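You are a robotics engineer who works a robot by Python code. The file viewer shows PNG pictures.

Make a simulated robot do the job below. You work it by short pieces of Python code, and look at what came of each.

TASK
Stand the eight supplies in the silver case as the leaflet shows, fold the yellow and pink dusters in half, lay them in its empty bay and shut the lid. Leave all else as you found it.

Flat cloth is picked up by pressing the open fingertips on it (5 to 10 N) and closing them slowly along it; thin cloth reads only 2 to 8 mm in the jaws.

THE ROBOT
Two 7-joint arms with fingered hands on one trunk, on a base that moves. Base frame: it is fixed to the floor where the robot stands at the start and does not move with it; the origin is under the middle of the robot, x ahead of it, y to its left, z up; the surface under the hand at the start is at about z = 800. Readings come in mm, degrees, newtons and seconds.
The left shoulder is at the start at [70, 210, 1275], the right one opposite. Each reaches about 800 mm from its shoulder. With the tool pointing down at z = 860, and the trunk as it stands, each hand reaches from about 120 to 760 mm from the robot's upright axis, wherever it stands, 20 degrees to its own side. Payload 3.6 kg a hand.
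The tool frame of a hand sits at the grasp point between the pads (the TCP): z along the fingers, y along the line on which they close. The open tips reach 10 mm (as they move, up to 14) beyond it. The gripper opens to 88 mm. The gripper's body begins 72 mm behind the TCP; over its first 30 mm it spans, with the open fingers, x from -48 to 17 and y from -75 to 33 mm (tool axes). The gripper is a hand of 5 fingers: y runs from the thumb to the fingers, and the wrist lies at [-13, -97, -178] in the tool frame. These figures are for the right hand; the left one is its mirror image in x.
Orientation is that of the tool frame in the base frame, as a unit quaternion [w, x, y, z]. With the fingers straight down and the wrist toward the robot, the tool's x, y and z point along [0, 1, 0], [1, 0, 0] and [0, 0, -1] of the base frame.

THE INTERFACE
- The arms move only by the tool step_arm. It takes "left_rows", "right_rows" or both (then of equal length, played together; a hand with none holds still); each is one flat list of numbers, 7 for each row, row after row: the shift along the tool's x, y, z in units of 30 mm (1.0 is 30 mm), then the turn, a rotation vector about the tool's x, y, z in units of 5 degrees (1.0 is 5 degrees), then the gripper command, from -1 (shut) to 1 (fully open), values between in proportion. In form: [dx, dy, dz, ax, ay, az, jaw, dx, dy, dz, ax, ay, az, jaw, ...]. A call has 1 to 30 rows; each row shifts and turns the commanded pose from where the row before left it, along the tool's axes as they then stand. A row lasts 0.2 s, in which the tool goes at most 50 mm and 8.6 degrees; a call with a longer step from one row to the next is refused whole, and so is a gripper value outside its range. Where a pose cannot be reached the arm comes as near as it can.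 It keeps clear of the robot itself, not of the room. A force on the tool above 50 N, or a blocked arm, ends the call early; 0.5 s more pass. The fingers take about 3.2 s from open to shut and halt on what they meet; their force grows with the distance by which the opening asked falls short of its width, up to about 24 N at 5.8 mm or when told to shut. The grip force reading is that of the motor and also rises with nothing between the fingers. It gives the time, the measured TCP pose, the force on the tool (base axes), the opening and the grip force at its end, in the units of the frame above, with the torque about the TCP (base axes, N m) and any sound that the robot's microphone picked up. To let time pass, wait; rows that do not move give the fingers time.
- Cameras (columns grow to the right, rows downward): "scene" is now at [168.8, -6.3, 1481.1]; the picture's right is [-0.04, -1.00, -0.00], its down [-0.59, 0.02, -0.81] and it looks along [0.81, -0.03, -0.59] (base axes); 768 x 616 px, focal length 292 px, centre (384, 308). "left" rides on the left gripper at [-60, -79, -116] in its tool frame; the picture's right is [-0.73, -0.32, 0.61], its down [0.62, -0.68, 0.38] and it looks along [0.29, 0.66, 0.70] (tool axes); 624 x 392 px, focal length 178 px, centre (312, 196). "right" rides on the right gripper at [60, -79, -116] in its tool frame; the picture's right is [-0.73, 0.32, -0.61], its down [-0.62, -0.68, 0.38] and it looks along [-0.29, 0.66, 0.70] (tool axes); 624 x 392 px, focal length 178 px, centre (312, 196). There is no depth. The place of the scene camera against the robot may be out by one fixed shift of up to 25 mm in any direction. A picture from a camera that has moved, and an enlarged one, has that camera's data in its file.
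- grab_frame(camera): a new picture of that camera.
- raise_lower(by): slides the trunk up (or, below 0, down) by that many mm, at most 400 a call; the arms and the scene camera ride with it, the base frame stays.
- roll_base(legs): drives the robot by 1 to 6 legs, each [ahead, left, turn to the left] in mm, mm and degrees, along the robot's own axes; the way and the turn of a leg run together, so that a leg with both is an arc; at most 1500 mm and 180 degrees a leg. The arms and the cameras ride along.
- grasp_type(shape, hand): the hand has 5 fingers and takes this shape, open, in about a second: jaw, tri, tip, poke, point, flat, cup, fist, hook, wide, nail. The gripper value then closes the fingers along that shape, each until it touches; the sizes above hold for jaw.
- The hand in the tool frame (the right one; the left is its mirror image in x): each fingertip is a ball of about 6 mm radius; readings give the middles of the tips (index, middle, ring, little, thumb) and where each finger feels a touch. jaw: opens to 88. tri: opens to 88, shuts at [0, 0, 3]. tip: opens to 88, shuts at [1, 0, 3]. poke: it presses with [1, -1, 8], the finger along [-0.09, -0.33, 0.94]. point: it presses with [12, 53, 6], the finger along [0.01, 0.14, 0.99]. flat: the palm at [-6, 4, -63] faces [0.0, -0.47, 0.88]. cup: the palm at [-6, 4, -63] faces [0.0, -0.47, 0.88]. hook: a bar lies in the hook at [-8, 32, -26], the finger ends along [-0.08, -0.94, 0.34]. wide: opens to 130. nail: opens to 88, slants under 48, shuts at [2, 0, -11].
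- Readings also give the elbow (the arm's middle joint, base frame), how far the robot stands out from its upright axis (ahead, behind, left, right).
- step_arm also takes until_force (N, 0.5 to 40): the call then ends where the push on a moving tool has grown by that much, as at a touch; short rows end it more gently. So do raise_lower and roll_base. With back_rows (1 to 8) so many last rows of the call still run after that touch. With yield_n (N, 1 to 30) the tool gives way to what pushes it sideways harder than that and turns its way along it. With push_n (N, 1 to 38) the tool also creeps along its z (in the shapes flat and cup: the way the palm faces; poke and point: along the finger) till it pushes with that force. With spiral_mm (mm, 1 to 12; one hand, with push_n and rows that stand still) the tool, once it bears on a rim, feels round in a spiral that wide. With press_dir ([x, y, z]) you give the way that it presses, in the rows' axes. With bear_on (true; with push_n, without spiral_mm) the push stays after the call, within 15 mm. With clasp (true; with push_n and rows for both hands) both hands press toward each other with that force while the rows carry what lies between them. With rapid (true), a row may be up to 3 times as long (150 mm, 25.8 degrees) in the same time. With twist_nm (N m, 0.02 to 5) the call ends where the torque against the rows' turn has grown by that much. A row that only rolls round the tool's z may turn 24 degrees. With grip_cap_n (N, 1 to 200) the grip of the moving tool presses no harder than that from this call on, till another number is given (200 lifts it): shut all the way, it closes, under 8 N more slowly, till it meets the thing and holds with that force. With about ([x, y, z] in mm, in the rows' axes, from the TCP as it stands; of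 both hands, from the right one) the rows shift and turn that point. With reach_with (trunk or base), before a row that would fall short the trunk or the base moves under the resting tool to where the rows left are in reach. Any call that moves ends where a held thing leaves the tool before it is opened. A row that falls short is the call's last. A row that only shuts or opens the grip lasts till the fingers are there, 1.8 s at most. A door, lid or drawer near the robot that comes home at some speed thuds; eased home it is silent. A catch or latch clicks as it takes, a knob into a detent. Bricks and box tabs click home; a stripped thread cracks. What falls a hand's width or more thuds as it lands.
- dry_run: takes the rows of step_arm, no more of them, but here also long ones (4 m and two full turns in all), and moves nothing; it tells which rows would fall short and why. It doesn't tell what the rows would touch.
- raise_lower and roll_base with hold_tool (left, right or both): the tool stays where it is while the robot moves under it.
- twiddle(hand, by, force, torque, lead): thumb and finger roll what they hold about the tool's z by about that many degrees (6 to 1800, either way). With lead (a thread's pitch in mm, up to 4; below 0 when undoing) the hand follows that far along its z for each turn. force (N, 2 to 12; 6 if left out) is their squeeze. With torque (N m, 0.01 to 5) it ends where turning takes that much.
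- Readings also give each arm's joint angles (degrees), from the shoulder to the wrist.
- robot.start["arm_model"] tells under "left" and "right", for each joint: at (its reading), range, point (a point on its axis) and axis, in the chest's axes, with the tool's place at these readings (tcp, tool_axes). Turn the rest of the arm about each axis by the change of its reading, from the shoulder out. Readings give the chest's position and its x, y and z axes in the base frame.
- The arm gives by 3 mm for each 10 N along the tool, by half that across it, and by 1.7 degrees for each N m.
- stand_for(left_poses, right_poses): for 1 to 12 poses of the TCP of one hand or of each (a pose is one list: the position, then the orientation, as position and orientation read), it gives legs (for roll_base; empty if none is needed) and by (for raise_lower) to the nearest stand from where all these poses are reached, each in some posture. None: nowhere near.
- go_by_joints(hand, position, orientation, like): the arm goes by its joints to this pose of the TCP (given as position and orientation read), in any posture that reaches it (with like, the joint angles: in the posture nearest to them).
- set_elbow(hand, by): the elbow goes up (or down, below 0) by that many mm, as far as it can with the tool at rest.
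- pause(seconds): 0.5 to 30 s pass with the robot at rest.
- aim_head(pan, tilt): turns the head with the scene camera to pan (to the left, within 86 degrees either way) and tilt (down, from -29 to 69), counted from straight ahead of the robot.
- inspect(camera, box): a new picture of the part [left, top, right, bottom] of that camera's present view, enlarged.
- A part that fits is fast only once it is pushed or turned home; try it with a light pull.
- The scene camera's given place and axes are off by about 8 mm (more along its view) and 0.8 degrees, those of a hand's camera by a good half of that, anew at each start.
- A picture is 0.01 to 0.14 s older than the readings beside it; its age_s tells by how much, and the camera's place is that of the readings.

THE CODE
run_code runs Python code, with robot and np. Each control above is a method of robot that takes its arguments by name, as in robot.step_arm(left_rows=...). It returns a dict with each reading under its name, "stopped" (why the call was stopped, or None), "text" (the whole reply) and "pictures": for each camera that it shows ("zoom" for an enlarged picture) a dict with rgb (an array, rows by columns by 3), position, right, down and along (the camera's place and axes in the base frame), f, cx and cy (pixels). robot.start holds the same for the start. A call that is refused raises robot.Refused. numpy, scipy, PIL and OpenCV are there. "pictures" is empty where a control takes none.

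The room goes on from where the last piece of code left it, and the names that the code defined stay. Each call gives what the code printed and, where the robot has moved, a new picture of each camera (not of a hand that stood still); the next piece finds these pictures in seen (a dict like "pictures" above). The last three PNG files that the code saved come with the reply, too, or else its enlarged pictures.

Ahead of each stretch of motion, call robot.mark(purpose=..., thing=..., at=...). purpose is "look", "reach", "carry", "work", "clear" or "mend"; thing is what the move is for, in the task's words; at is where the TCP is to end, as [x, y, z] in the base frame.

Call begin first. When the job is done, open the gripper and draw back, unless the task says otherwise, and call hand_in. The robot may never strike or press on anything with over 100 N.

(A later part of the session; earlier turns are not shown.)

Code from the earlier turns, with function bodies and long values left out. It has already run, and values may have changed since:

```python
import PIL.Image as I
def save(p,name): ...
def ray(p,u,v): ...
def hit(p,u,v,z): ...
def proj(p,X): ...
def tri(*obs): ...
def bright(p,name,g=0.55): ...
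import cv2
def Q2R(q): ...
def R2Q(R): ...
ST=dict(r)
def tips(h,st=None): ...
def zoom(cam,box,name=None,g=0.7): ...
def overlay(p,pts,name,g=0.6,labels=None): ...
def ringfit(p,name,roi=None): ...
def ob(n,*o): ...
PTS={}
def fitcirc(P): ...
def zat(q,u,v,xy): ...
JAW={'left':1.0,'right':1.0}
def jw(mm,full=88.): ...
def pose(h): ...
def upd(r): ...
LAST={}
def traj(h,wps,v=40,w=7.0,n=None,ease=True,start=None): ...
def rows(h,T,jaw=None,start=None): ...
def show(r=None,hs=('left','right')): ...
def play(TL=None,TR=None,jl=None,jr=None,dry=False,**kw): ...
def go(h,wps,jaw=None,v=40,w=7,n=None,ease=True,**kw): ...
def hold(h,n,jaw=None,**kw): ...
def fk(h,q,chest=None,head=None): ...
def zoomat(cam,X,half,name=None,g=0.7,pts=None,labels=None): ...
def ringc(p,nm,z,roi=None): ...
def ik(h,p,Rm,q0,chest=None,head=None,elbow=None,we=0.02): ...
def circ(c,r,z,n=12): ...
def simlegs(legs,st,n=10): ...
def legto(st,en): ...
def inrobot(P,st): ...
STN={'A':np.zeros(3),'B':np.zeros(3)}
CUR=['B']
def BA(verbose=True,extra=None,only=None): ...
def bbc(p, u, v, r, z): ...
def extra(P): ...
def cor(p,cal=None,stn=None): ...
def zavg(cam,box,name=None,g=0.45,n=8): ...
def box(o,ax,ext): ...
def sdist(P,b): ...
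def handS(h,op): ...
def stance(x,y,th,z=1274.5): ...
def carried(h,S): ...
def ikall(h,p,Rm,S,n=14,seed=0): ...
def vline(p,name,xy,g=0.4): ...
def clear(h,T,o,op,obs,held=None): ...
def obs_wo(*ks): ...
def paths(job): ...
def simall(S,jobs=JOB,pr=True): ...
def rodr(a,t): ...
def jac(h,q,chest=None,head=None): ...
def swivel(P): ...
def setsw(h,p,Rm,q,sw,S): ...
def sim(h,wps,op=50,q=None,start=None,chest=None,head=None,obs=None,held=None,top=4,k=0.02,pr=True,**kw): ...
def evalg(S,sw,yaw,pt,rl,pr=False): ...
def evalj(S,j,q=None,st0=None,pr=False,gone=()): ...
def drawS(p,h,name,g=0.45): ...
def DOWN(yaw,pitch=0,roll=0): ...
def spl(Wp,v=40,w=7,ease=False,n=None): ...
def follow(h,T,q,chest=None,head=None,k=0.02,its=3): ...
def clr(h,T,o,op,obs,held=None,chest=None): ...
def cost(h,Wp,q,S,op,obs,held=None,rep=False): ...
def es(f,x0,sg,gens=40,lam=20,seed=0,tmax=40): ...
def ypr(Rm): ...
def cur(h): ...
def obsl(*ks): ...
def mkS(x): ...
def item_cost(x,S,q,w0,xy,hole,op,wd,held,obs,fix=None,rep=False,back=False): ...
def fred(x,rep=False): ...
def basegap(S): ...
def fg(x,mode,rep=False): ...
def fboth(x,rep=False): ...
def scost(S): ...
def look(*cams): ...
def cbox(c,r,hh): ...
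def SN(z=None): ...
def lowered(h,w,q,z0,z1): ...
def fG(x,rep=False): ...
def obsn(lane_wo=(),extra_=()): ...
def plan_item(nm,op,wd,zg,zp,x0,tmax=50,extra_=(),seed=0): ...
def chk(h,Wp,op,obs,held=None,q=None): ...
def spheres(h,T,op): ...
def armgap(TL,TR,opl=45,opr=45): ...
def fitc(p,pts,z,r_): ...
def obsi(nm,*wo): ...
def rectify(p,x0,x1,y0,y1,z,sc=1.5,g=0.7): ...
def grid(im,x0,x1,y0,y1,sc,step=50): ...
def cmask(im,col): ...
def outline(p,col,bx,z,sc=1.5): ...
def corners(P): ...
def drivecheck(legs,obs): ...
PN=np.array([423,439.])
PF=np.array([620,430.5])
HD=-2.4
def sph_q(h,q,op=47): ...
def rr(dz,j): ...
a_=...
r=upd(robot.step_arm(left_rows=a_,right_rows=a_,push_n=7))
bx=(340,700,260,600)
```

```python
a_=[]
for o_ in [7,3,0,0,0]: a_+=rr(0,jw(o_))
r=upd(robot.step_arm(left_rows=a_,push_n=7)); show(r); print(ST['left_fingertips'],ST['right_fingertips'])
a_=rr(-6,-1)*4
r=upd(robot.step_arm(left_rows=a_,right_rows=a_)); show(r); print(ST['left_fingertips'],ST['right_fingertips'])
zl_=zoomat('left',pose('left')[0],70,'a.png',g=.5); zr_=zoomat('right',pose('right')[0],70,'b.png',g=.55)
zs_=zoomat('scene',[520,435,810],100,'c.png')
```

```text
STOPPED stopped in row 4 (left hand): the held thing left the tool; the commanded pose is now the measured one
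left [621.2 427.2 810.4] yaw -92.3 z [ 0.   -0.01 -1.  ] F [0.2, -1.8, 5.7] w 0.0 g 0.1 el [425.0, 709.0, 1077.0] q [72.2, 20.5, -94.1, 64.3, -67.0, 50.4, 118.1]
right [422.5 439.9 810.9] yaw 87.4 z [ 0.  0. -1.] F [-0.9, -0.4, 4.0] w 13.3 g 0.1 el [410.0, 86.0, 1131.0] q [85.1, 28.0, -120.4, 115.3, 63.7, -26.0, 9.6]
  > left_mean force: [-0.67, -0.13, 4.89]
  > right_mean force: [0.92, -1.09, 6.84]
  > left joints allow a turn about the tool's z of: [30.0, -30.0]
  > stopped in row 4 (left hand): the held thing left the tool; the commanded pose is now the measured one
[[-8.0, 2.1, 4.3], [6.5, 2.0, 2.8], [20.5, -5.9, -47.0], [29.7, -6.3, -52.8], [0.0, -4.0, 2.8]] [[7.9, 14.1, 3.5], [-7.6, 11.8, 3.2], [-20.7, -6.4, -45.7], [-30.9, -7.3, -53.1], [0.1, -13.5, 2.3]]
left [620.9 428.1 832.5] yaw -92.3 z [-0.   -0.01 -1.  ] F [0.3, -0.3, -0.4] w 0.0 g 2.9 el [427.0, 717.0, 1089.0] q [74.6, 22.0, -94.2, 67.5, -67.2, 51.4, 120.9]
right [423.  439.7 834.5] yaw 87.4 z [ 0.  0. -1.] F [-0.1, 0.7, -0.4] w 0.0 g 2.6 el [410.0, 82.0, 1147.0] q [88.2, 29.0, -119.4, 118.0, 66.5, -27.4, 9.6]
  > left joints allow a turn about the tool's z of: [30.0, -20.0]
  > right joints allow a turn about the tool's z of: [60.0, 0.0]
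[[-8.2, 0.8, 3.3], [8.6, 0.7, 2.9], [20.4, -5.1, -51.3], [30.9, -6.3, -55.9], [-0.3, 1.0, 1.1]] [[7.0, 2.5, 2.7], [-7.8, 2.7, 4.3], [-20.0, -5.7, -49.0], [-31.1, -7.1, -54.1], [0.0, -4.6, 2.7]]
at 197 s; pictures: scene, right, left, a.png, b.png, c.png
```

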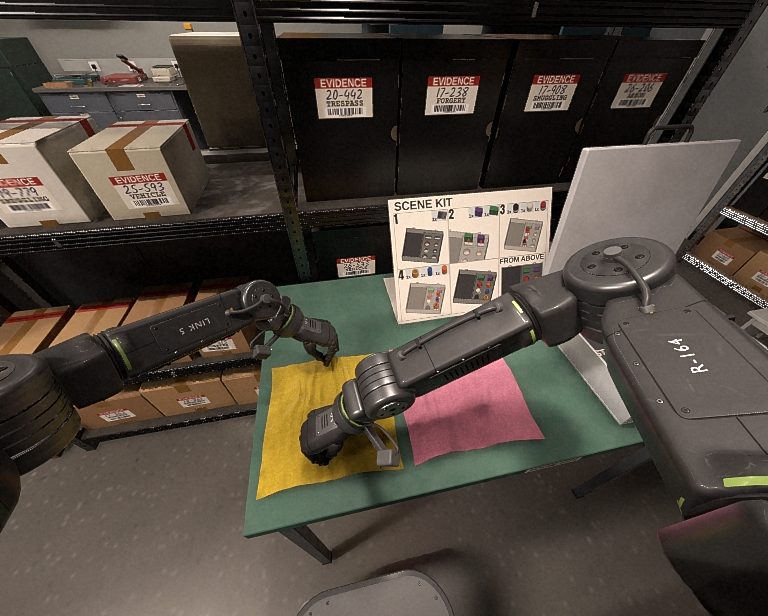

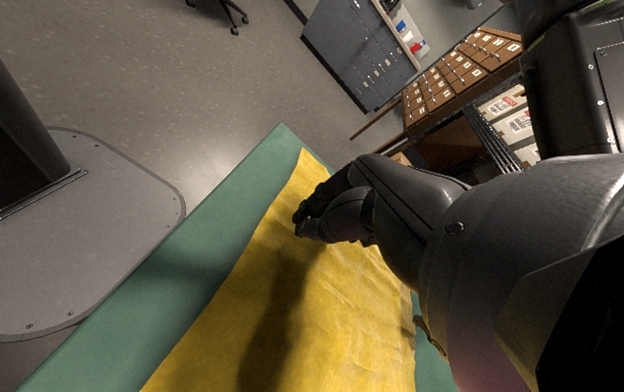

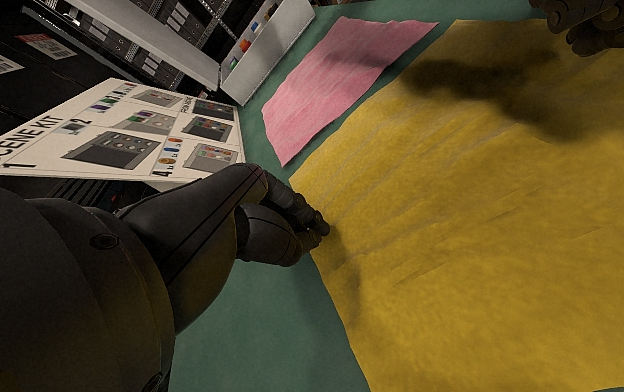

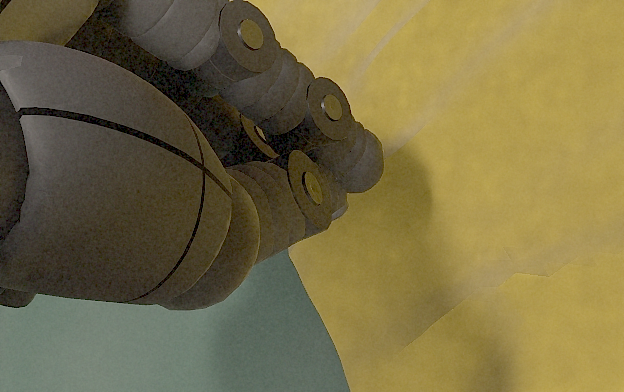

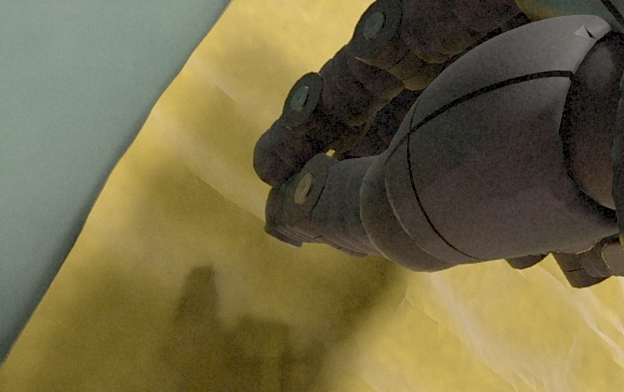

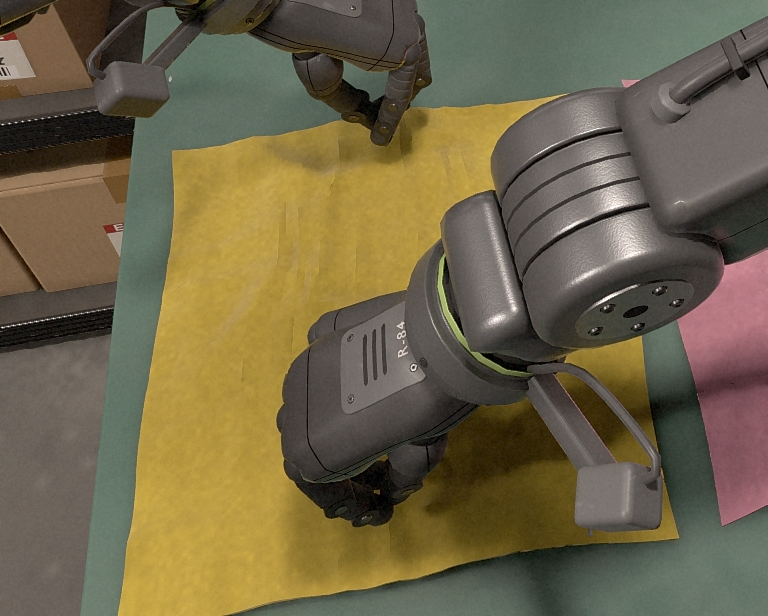

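```python
robot.mark(purpose='mend',thing='yellow duster (pinch again, wider)',at=[620,428,811])
r=upd(robot.grasp_type(shape='jaw',hand='left')); r=upd(robot.grasp_type(shape='jaw',hand='right')); JAW.update(left=1,right=1)
B0={h:(np.array(ST[h+'_contact_force']),np.array(ST[h+'_ft_torque'])) for h in ('left','right')}; print(B0,ST['left_fingertips'],ST['right_fingertips'])
look('scene','left','right'); bx=(340,700,260,600)
for c,n in [('left','a.png'),('right','b.png'),('scene','c.png')]:
    im=grid(rectify(LAST[c],*bx,803,sc=2,g=.6),*bx,2)
    for h in ('left','right'): p_=pose(h)[0]; cv2.drawMarker(im,(int((bx[3]-p_[1])*2),int((bx[1]-p_[0])*2)),(255,0,0),0,12,1)
    I.fromarray(im).save(n)
```

```text
{'left': (array([ 0.3, -0.2, -0.2]), array([ 0.01,  0.03, -0.03])), 'right': (array([ 0. ,  0.5, -0.1]), array([-0.04,  0.  ,  0.01]))} [[-4.4, 47.9, 3.7], [9.1, 50.3, 3.0], [22.4, 50.6, -0.5], [36.1, 46.3, -15.2], [0.1, -49.7, 1.2]] [[5.3, 46.2, 3.0], [-8.9, 47.1, 4.7], [-23.0, 45.9, 1.0], [-35.8, 39.0, -11.9], [-0.4, -47.0, 2.1]]
at 200 s; pictures: scene, right, left, a.png, b.png, c.png
```

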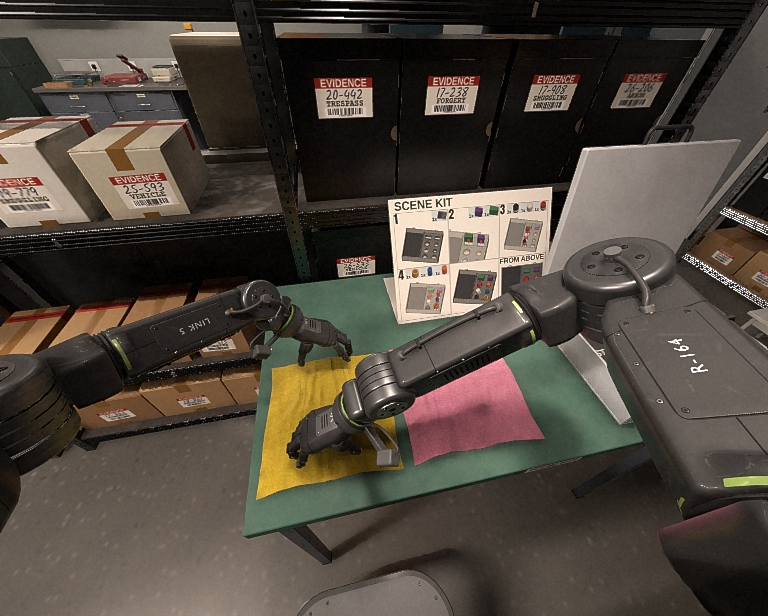

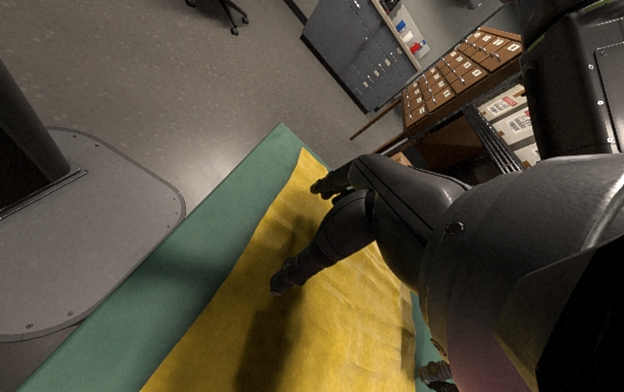

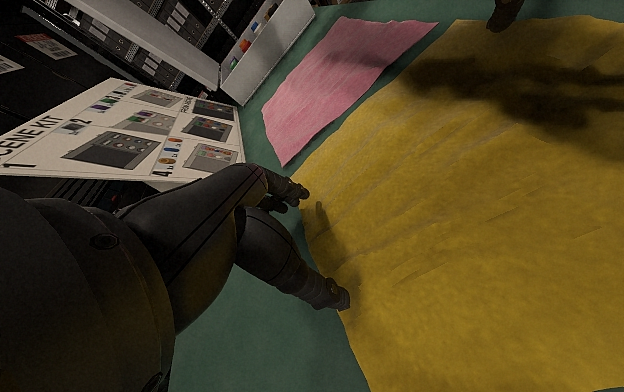

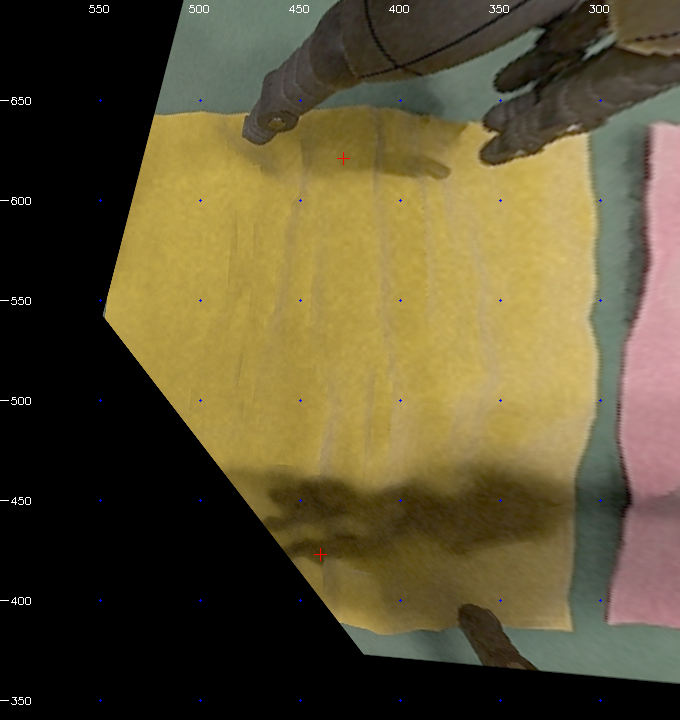

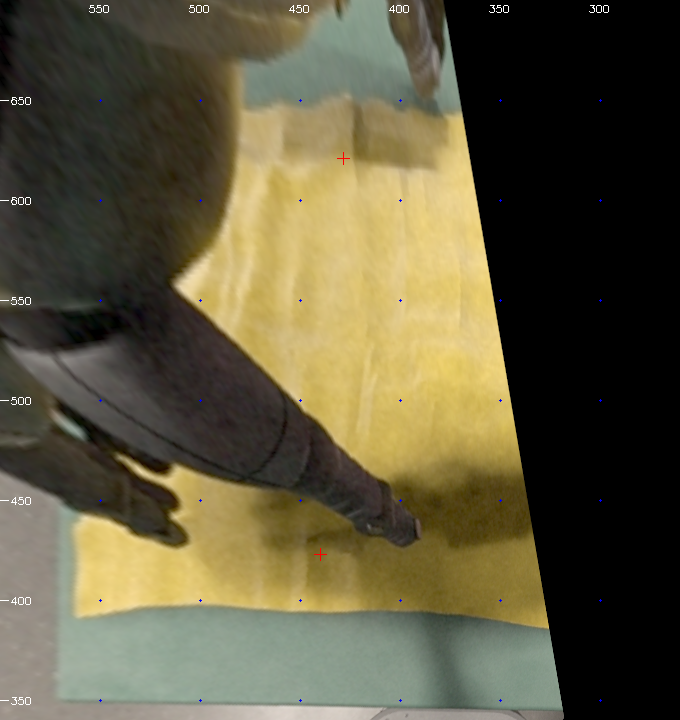

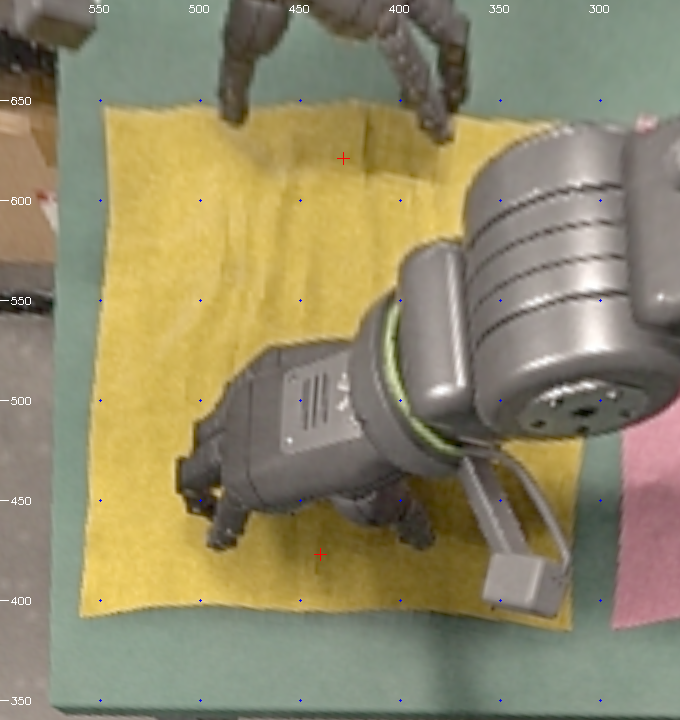

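```python
TL=spl([cur('left'),[615,427.5,816,-92.4,-1.2,0]],n=3); TR=spl([cur('right'),[422,436.8,816,87.6,0,0]],n=3)
TL+= [TL[-1]]*5; TR+=[TR[-1]]*5
r=play(TL[:3],TR[:3],jl=jw(72),jr=jw(72))
r=upd(robot.step_arm(left_rows=rr(0,jw(72))*6,right_rows=rr(0,jw(72))*6,push_n=8)); show(r)
def lever():
    for h in ('left','right'):
        F=np.array(ST[h+'_contact_force'])-B0[h][0]; t=np.array(ST[h+'_ft_torque'])-B0[h][1]; print(h,'F',F,'lever x,y',(-t[1]/F[2]*1000).round(0),(t[0]/F[2]*1000).round(0),ST[h+'_fingertips'],ST.get(h+'_touch') if h+'_touch' in r else None)
lever()
```

```text
left [614.1 427.2 810.2] yaw -92.4 z [ 0.01  0.01 -1.  ] F [-0.9, 0.7, 7.0] w 71.9 g 0.0 el [425.0, 713.0, 1079.0] q [72.8, 21.2, -95.4, 66.8, -68.6, 49.4, 120.5]
right [421.6 437.7 809.9] yaw 87.4 z [ 0.    0.01 -1.  ] F [-0.2, -0.8, 9.3] w 71.5 g 0.1 el [408.0, 83.0, 1128.0] q [84.4, 28.7, -120.1, 115.4, 63.2, -26.1, 9.2]
  > left_mean force: [-0.24, 0.29, 3.86]
  > right_mean force: [0.02, -0.24, 3.75]
  > left joints allow a turn about the tool's z of: [40.0, -20.0]
  > right joints allow a turn about the tool's z of: [60.0, 0.0]
left F [-1.2  0.9  7.2] lever x,y 4.0 -47.0 [[-4.6, 41.9, 2.9], [10.2, 42.1, 2.7], [22.9, 41.9, -0.1], [34.9, 40.9, -13.2], [-0.8, -41.0, 3.0]] None
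right F [-0.2 -1.3  9.4] lever x,y 11.0 4.0 [[4.5, 41.2, 3.4], [-9.1, 41.4, 3.2], [-22.9, 43.2, -0.3], [-35.8, 42.0, -13.5], [0.1, -43.0, 2.9]] None
at 205 s; pictures: scene, right, left
```

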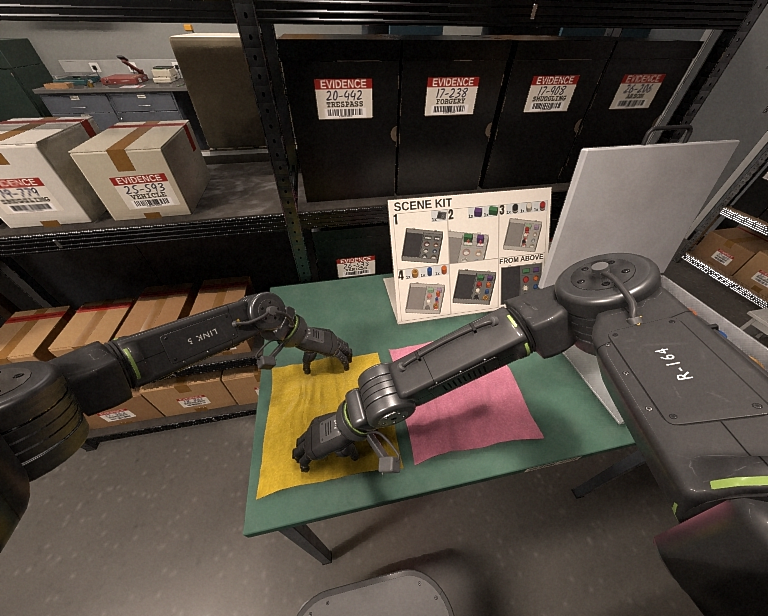

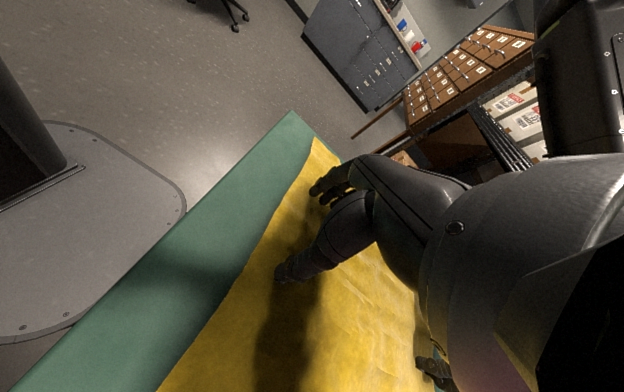

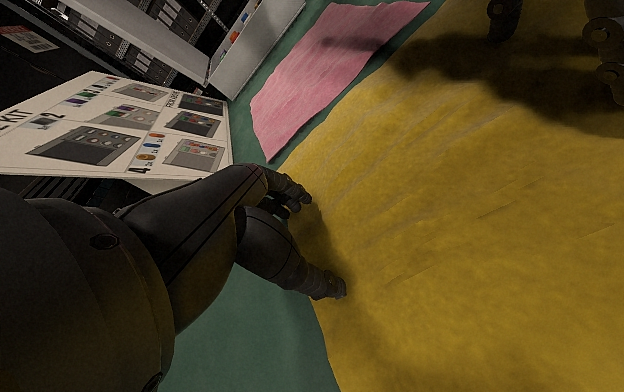

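```python
r=upd(robot.step_arm(left_rows=[0,0,0,-0.2,0,0,jw(72)]+rr(0,jw(72))*3,push_n=8)); show(r,['left']); lever()
```

```text
left [614.  427.2 810. ] yaw -92.4 z [ 0.   -0.01 -1.  ] F [-0.4, 1.1, 9.1] w 72.2 g 0.1 el [423.0, 714.0, 1077.0] q [72.2, 21.5, -94.6, 66.5, -67.8, 49.4, 119.3]
  > left_mean force: [-0.44, 0.65, 8.64]
  > right_mean force: [-0.3, -1.07, 9.51]
  > left joints allow a turn about the tool's z of: [40.0, -20.0]
left F [-0.7  1.3  9.3] lever x,y 11.0 -24.0 [[-4.6, 41.9, 2.9], [9.2, 40.9, 2.7], [22.9, 41.9, -0.1], [34.9, 40.9, -13.2], [-0.4, -43.1, 3.2]] None
right F [ 0.  -1.3  9.7] lever x,y 10.0 1.0 [[5.3, 42.1, 2.7], [-9.1, 41.4, 3.2], [-22.9, 43.2, -0.3], [-35.8, 42.0, -13.5], [0.1, -43.0, 2.9]] None
at 206 s; pictures: scene
```

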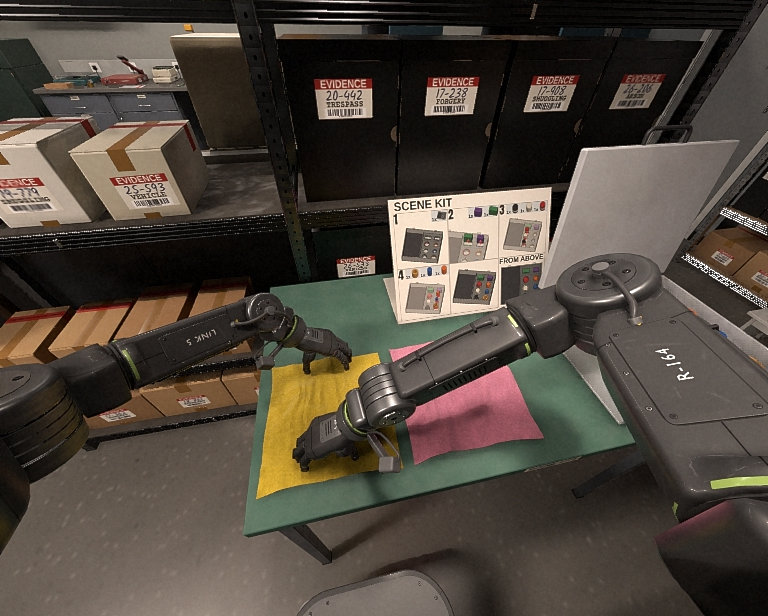

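```python
robot.mark(purpose='work',thing='yellow duster (pinch up to fold)',at=[614,427,810])
a_=[]
for o_ in np.linspace(68.5,20,14): a_+=rr(0,jw(o_))
b_=list(a_); b_[3]=-0.08
r=upd(robot.step_arm(left_rows=b_,right_rows=a_,push_n=8)); JAW.update(left=jw(20),right=jw(20)); show(r); lever()
zl_=zoomat('left',pose('left')[0],90,'a.png',g=.5); zr_=zoomat('right',pose('right')[0],90,'b.png',g=.55)
look('scene'); bx=(340,700,260,600); I.fromarray(grid(rectify(LAST['scene'],*bx,803,sc=2),*bx,2)).save('c.png')
```

```text
left [614.4 427.2 810.1] yaw -92.5 z [ 0.   -0.01 -1.  ] F [-0.2, -0.1, 8.8] w 22.6 g 1.4 el [424.0, 713.0, 1077.0] q [72.2, 21.3, -94.6, 66.2, -67.7, 49.7, 119.2]
right [421.4 438.4 810. ] yaw 87.5 z [ 0.    0.01 -1.  ] F [-0.7, 2.0, 8.8] w 12.7 g 1.7 el [409.0, 84.0, 1129.0] q [84.6, 28.5, -120.2, 115.2, 64.2, -25.9, 8.5]
  > left_mean force: [-0.22, -1.55, 7.66]
  > right_mean force: [-0.3, 1.0, 7.47]
  > left joints allow a turn about the tool's z of: [40.0, -20.0]
  > right joints allow a turn about the tool's z of: [60.0, 0.0]
left F [-0.5  0.1  9. ] lever x,y 3.0 1.0 [[-5.5, 16.9, 3.6], [10.6, 15.4, 2.7], [22.3, 15.6, 0.7], [36.3, 17.8, -10.1], [-0.8, -18.2, 2.4]] None
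right F [-0.7  1.5  8.9] lever x,y 2.0 11.0 [[4.9, 11.1, 2.8], [-8.6, 12.1, 2.4], [-22.2, 8.6, -1.0], [-35.9, 9.8, -9.4], [-0.3, -6.2, 1.3]] None
at 217 s; pictures: scene, right, left, a.png, b.png, c.png
```

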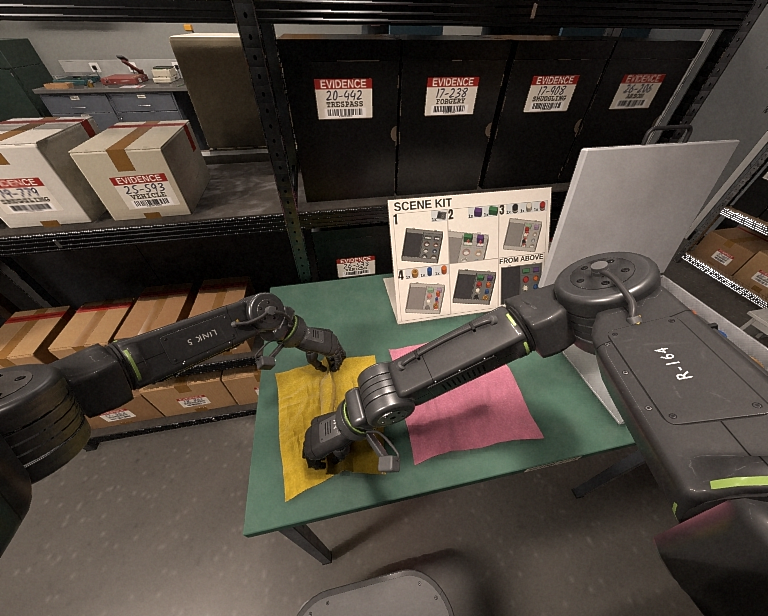

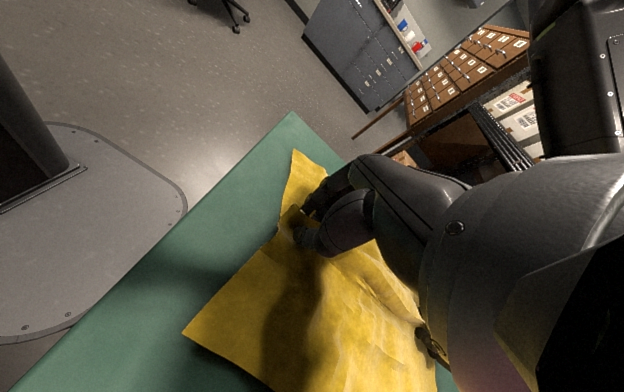

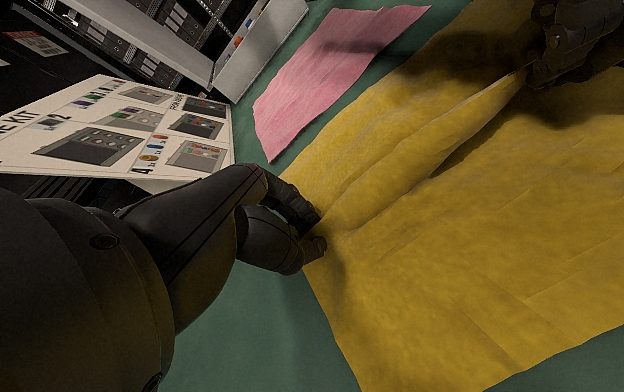

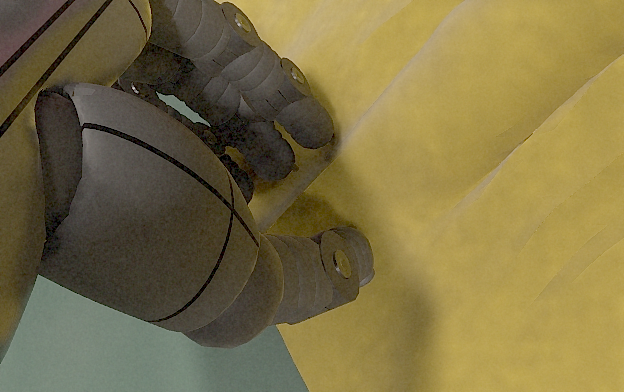

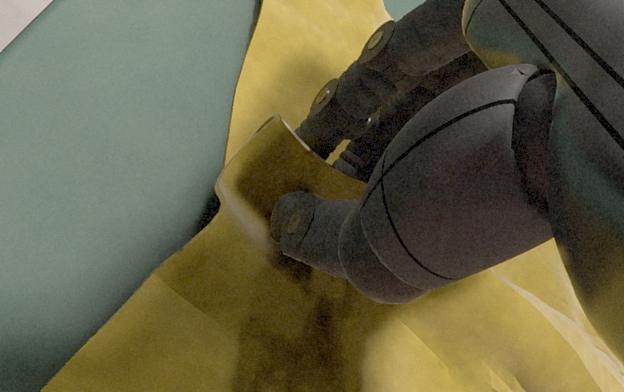

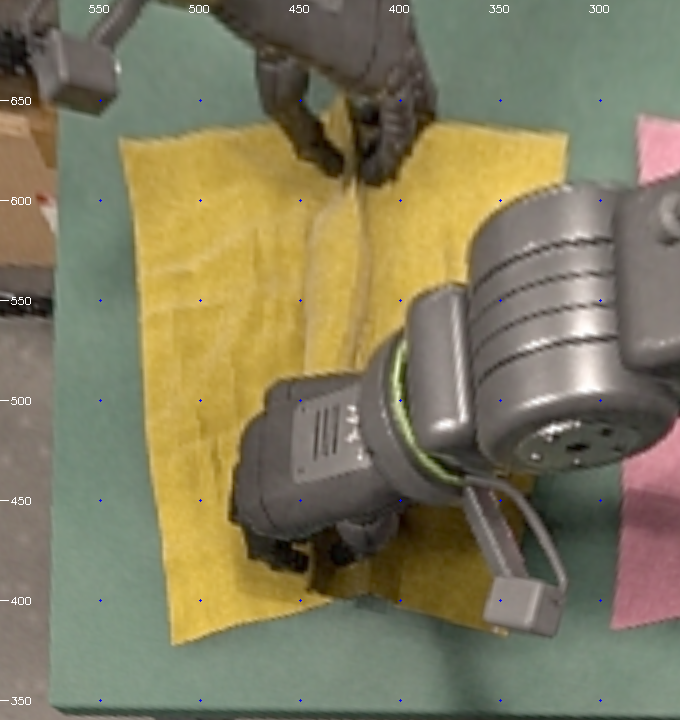

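```python
a_=[]
for o_ in [16.5,13,9.5,6,3,0,0]: a_+=rr(0,jw(o_))
r=upd(robot.step_arm(left_rows=a_,right_rows=a_,push_n=8)); JAW.update(left=-1,right=-1); show(r); lever()
zl_=zoomat('left',pose('left')[0],70,'a.png',g=.5); zr_=zoomat('right',pose('right')[0],70,'b.png',g=.55)
look('scene'); bx=(340,700,260,600); I.fromarray(grid(rectify(LAST['scene'],*bx,803,sc=2),*bx,2)).save('c.png')
```

```text
left [615.3 427.  808.9] yaw -92.4 z [ 0.   -0.01 -1.  ] F [3.8, -1.7, 8.2] w 4.9 g 24.5 el [424.0, 713.0, 1076.0] q [72.0, 21.3, -94.5, 66.1, -67.7, 49.5, 119.1]
right [421.5 438.3 810.1] yaw 87.6 z [ 0.  0. -1.] F [-1.8, 2.0, 6.7] w 6.5 g 24.3 el [409.0, 84.0, 1129.0] q [84.6, 28.5, -120.1, 115.3, 64.1, -26.1, 8.6]
  > left_mean force: [1.45, -1.52, 7.61]
  > right_mean force: [-1.3, 1.82, 7.98]
  > left joints allow a turn about the tool's z of: [40.0, -20.0]
  > right joints allow a turn about the tool's z of: [60.0, 0.0]
left F [ 3.5 -1.5  8.4] lever x,y 2.0 0.0 [[-9.5, 5.1, 2.3], [9.7, 7.2, 1.8], [23.4, 3.6, -0.7], [36.3, 4.3, -9.4], [-2.6, -2.2, -0.1]] None
right F [-1.8  1.5  6.8] lever x,y 1.0 7.0 [[1.2, 10.2, 2.9], [-9.3, 10.4, 3.2], [-23.7, 4.4, 1.2], [-36.5, 5.4, -9.6], [1.1, -0.6, -0.5]] None
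at 220 s; pictures: scene, right, left, a.png, b.png, c.png
```

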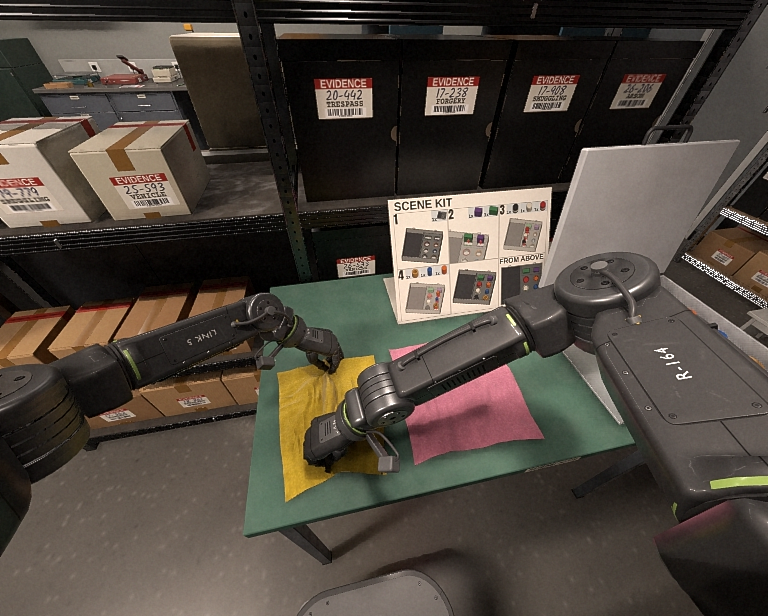

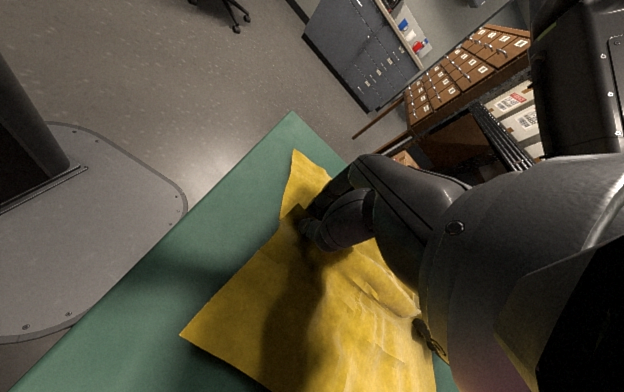

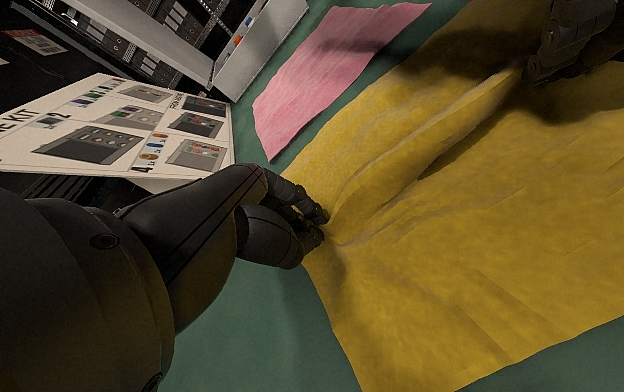

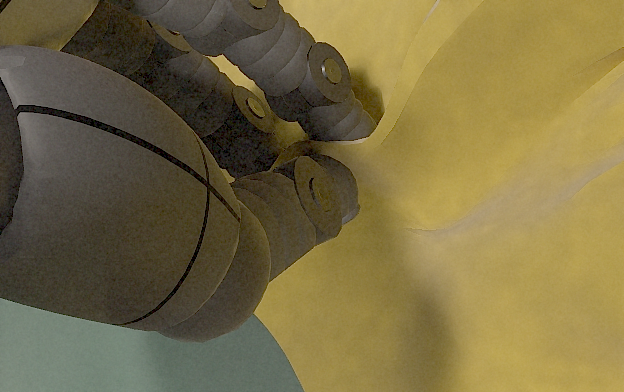

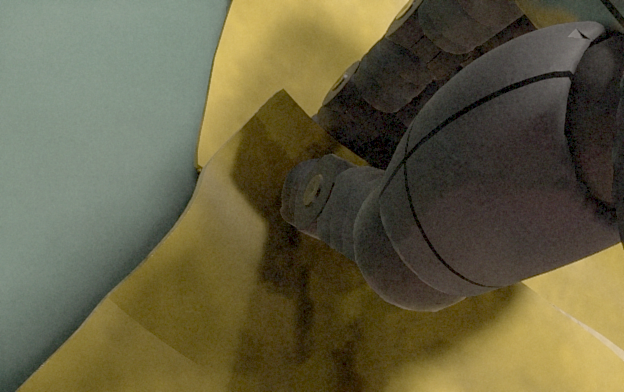

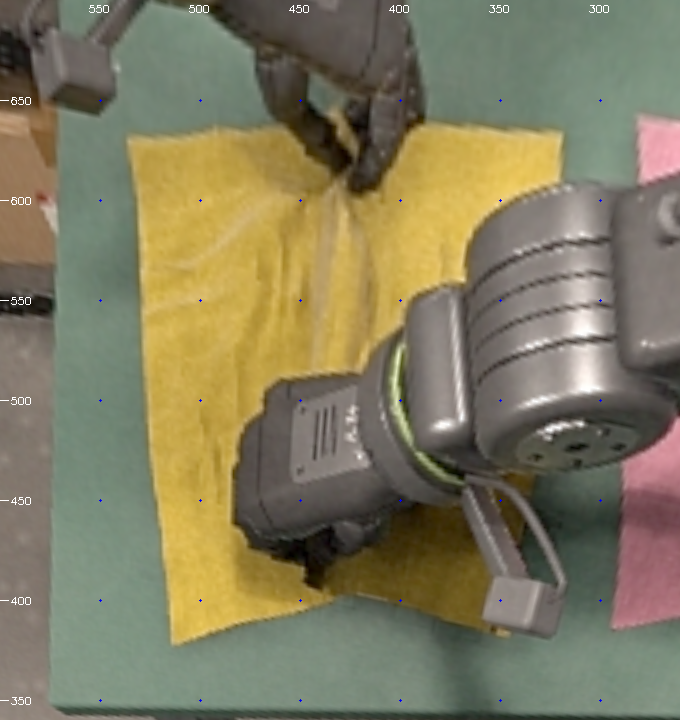

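```python
robot.mark(purpose='work',thing='yellow duster (fold in half by lifting its middle line)',at=[612,428,960])
wl,wr=cur('left'),cur('right')
def ramp(n,n0=6):
    v=np.minimum(1,0.45+0.55*np.arange(n)/n0); v[-2:]*=[.7,.4]; return np.cumsum(v)/v.sum()
def lin(w0,w1,fr): return [(np.array(w0[:3])+(np.array(w1[:3])-w0[:3])*f_,DOWN(*(np.array(w0[3:])+(np.array(w1[3:])-w0[3:])*f_))) for f_ in fr]
fr=ramp(12)
TL=lin(wl,[612,429,960,-91.5,0,0],fr); TR=lin(wr,[422,435,942,88.5,0,0],fr)
r=play(TL,TR); show(r)
zs_=zoomat('scene',[520,435,880],110,'a.png')
```

```text
left [611.9 429.6 956.3] yaw -91.4 z [-0.01 -0.   -1.  ] F [-0.3, -0.2, 0.4] w 1.8 g 23.9 el [429.0, 743.0, 1156.0] q [87.3, 27.2, -92.2, 79.5, -65.7, 58.2, 134.0]
right [422.7 434.6 939.8] yaw 88.5 z [-0.  0. -1.] F [-0.1, 0.0, 0.6] w 6.2 g 24.2 el [397.0, 64.0, 1217.0] q [102.5, 33.0, -113.7, 125.5, 87.9, -33.2, 1.4]
  > left joints allow a turn about the tool's z of: [30.0, -20.0]
  > right joints allow a turn about the tool's z of: [0.0, -160.0]
at 223 s; pictures: scene, right, left, a.png
```

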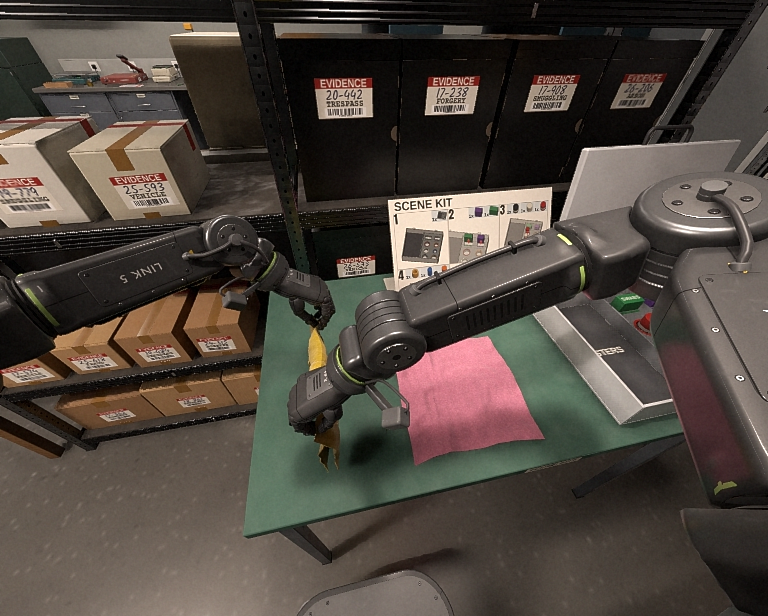

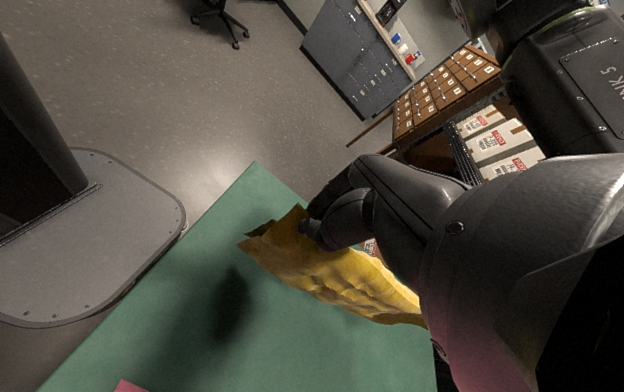

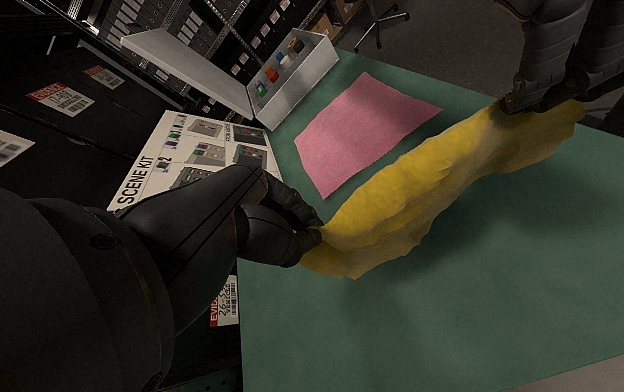

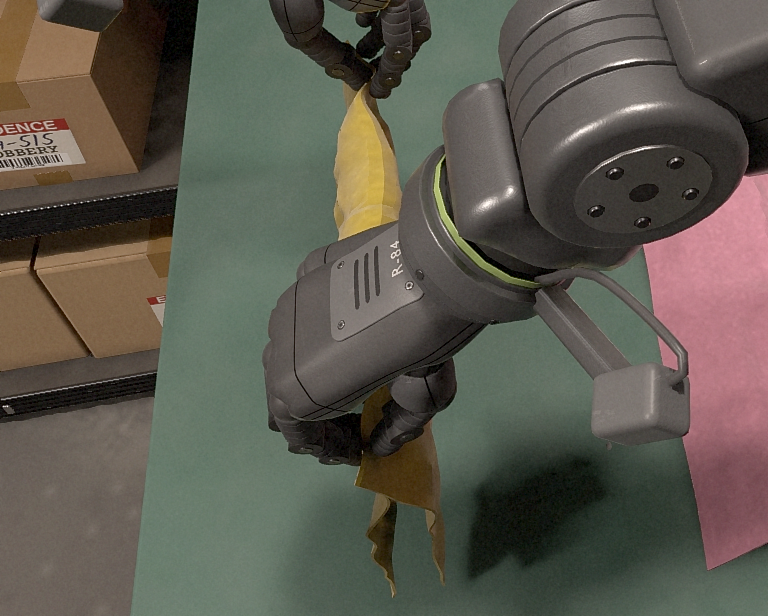

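```python
zr_=zoomat('right',[480,435,890],130,'a.png',g=.55)
robot.mark(purpose='carry',thing='yellow duster',at=[612,-243,832])
r=upd(robot.roll_base(legs=[[12,-515,0]])); show(r); print(ST['robot x, y, heading'])
STN['E']=np.zeros(3); CUR[0]='E'
look('scene','left','right')
KC=['cBL','cFL','cFR','cBR','lidTL','lidTR']
overlay(cor(LAST['left']),[PTS[k] for k in KC],'b.png',0.5); 
zs_=zoomat('scene',[520,-150,880],140,'c.png',pts=[PTS[k] for k in KC])
```

```text
left [612.5 -92.1 955.9] yaw -91.7 z [-0.01  0.   -1.  ] F [-0.3, -0.4, 0.1] w 1.8 g 23.9 el [430.0, 225.0, 1156.0] q [87.3, 27.3, -92.2, 79.6, -65.7, 58.3, 133.9]
right [423.  -86.  939.4] yaw 88.2 z [-0.  0. -1.] F [0.2, 0.0, 0.7] w 6.2 g 23.7 el [396.0, -454.0, 1218.0] q [102.5, 32.7, -113.7, 125.3, 87.9, -33.4, 1.7]
[64.2, -93.3, -1.5]
at 228 s; pictures: scene, right, left, a.png, b.png, c.png
```

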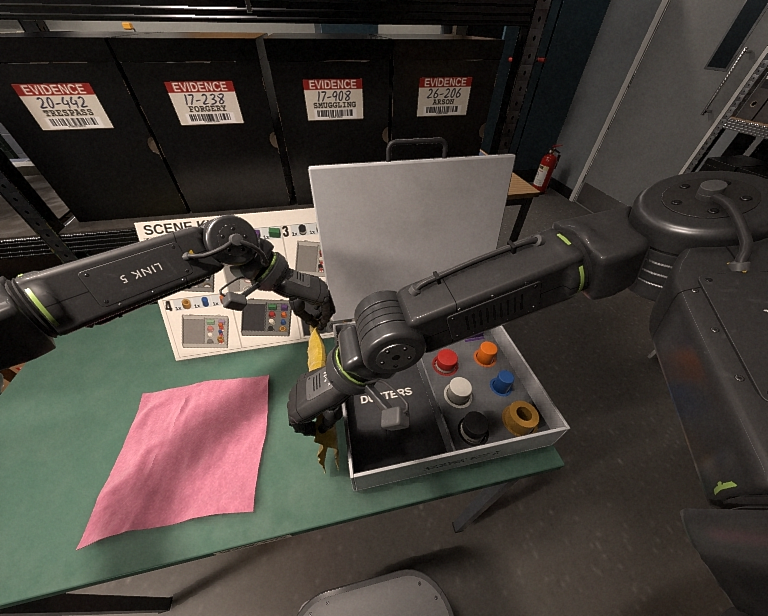

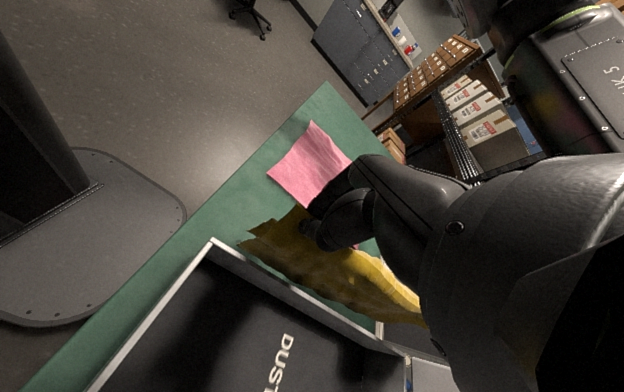

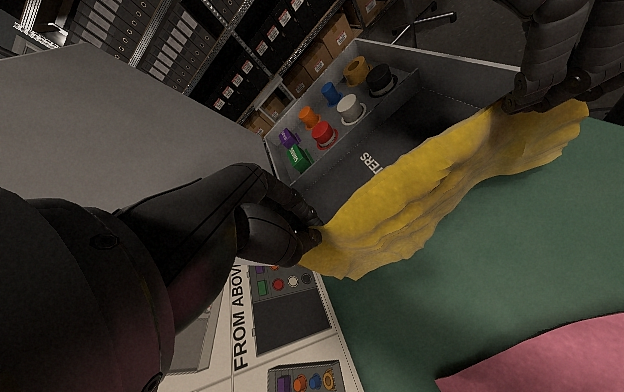

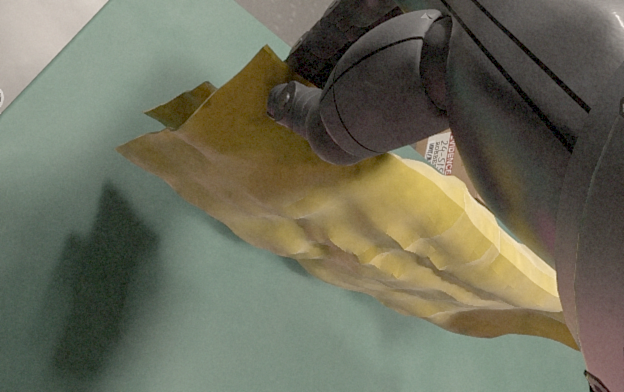

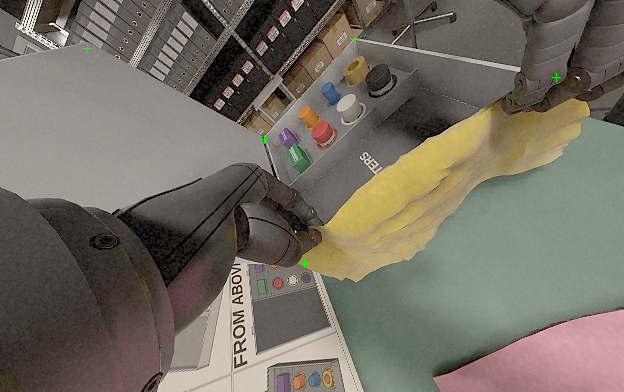

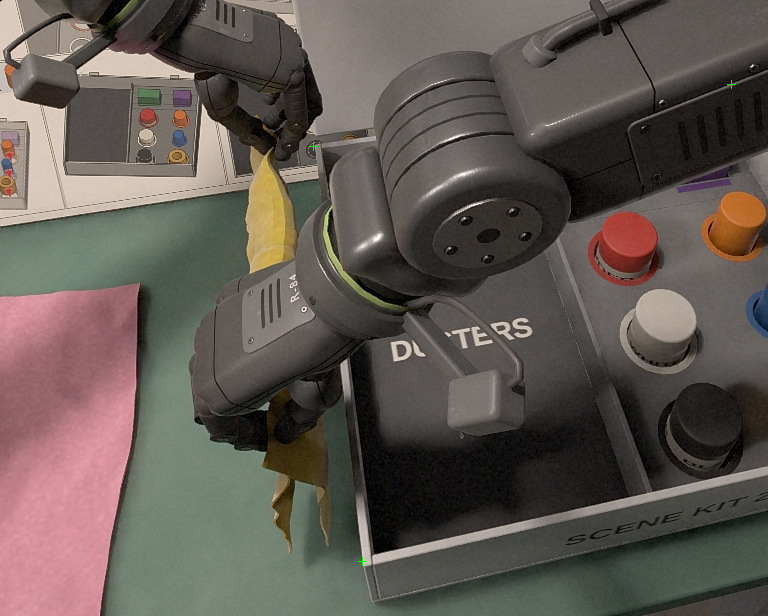

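```python
qs=cor(zs_); qr=cor(LAST['right']); ql=cor(LAST['left'])
print('near corner L half',tri((qs,290,552),(qr,245,234),(ql,587,103)),'R half',tri((qs,329,546),(qr,237,244)))
print('near fold top',tri((qs,263,468),(qr,297,204)))
print('far corner',[hit(ql,357,280,z).round(0) for z in (835,845,855)])
print('case FL',hit(qs,369,557,877),hit(qr,212,238,877),'BL',hit(qs,319,143,877),hit(qr,408,357,877),PTS['cFL'],PTS['cBL'])
print('divider near',hit(qs,648,492,843),hit(qs,560,262,843))
```

```text
near corner L half (array([389. , -81.6, 872.4]), [7.2, 10.0, 4.0]) R half (array([397.4, -92.8, 836.9]), [1.4, 1.4])
near fold top (array([405.2, -72.4, 943.5]), [0.2, 0.2])
far corner [array([641., -74., 835.]), array([637., -71., 845.]), array([634., -69., 855.])]
case FL [ 373.19 -116.67  877.  ] [ 370.45 -111.23  877.  ] BL [ 682.49 -121.74  877.  ] [ 685.21 -116.41  877.  ] [ 372.02 -112.48  877.29] [ 681.99 -116.82  875.68]
divider near [ 381.44 -287.67  843.  ] [ 552.42 -287.3   843.  ]
at 228 s; pictures: none, as the robot has not moved
```

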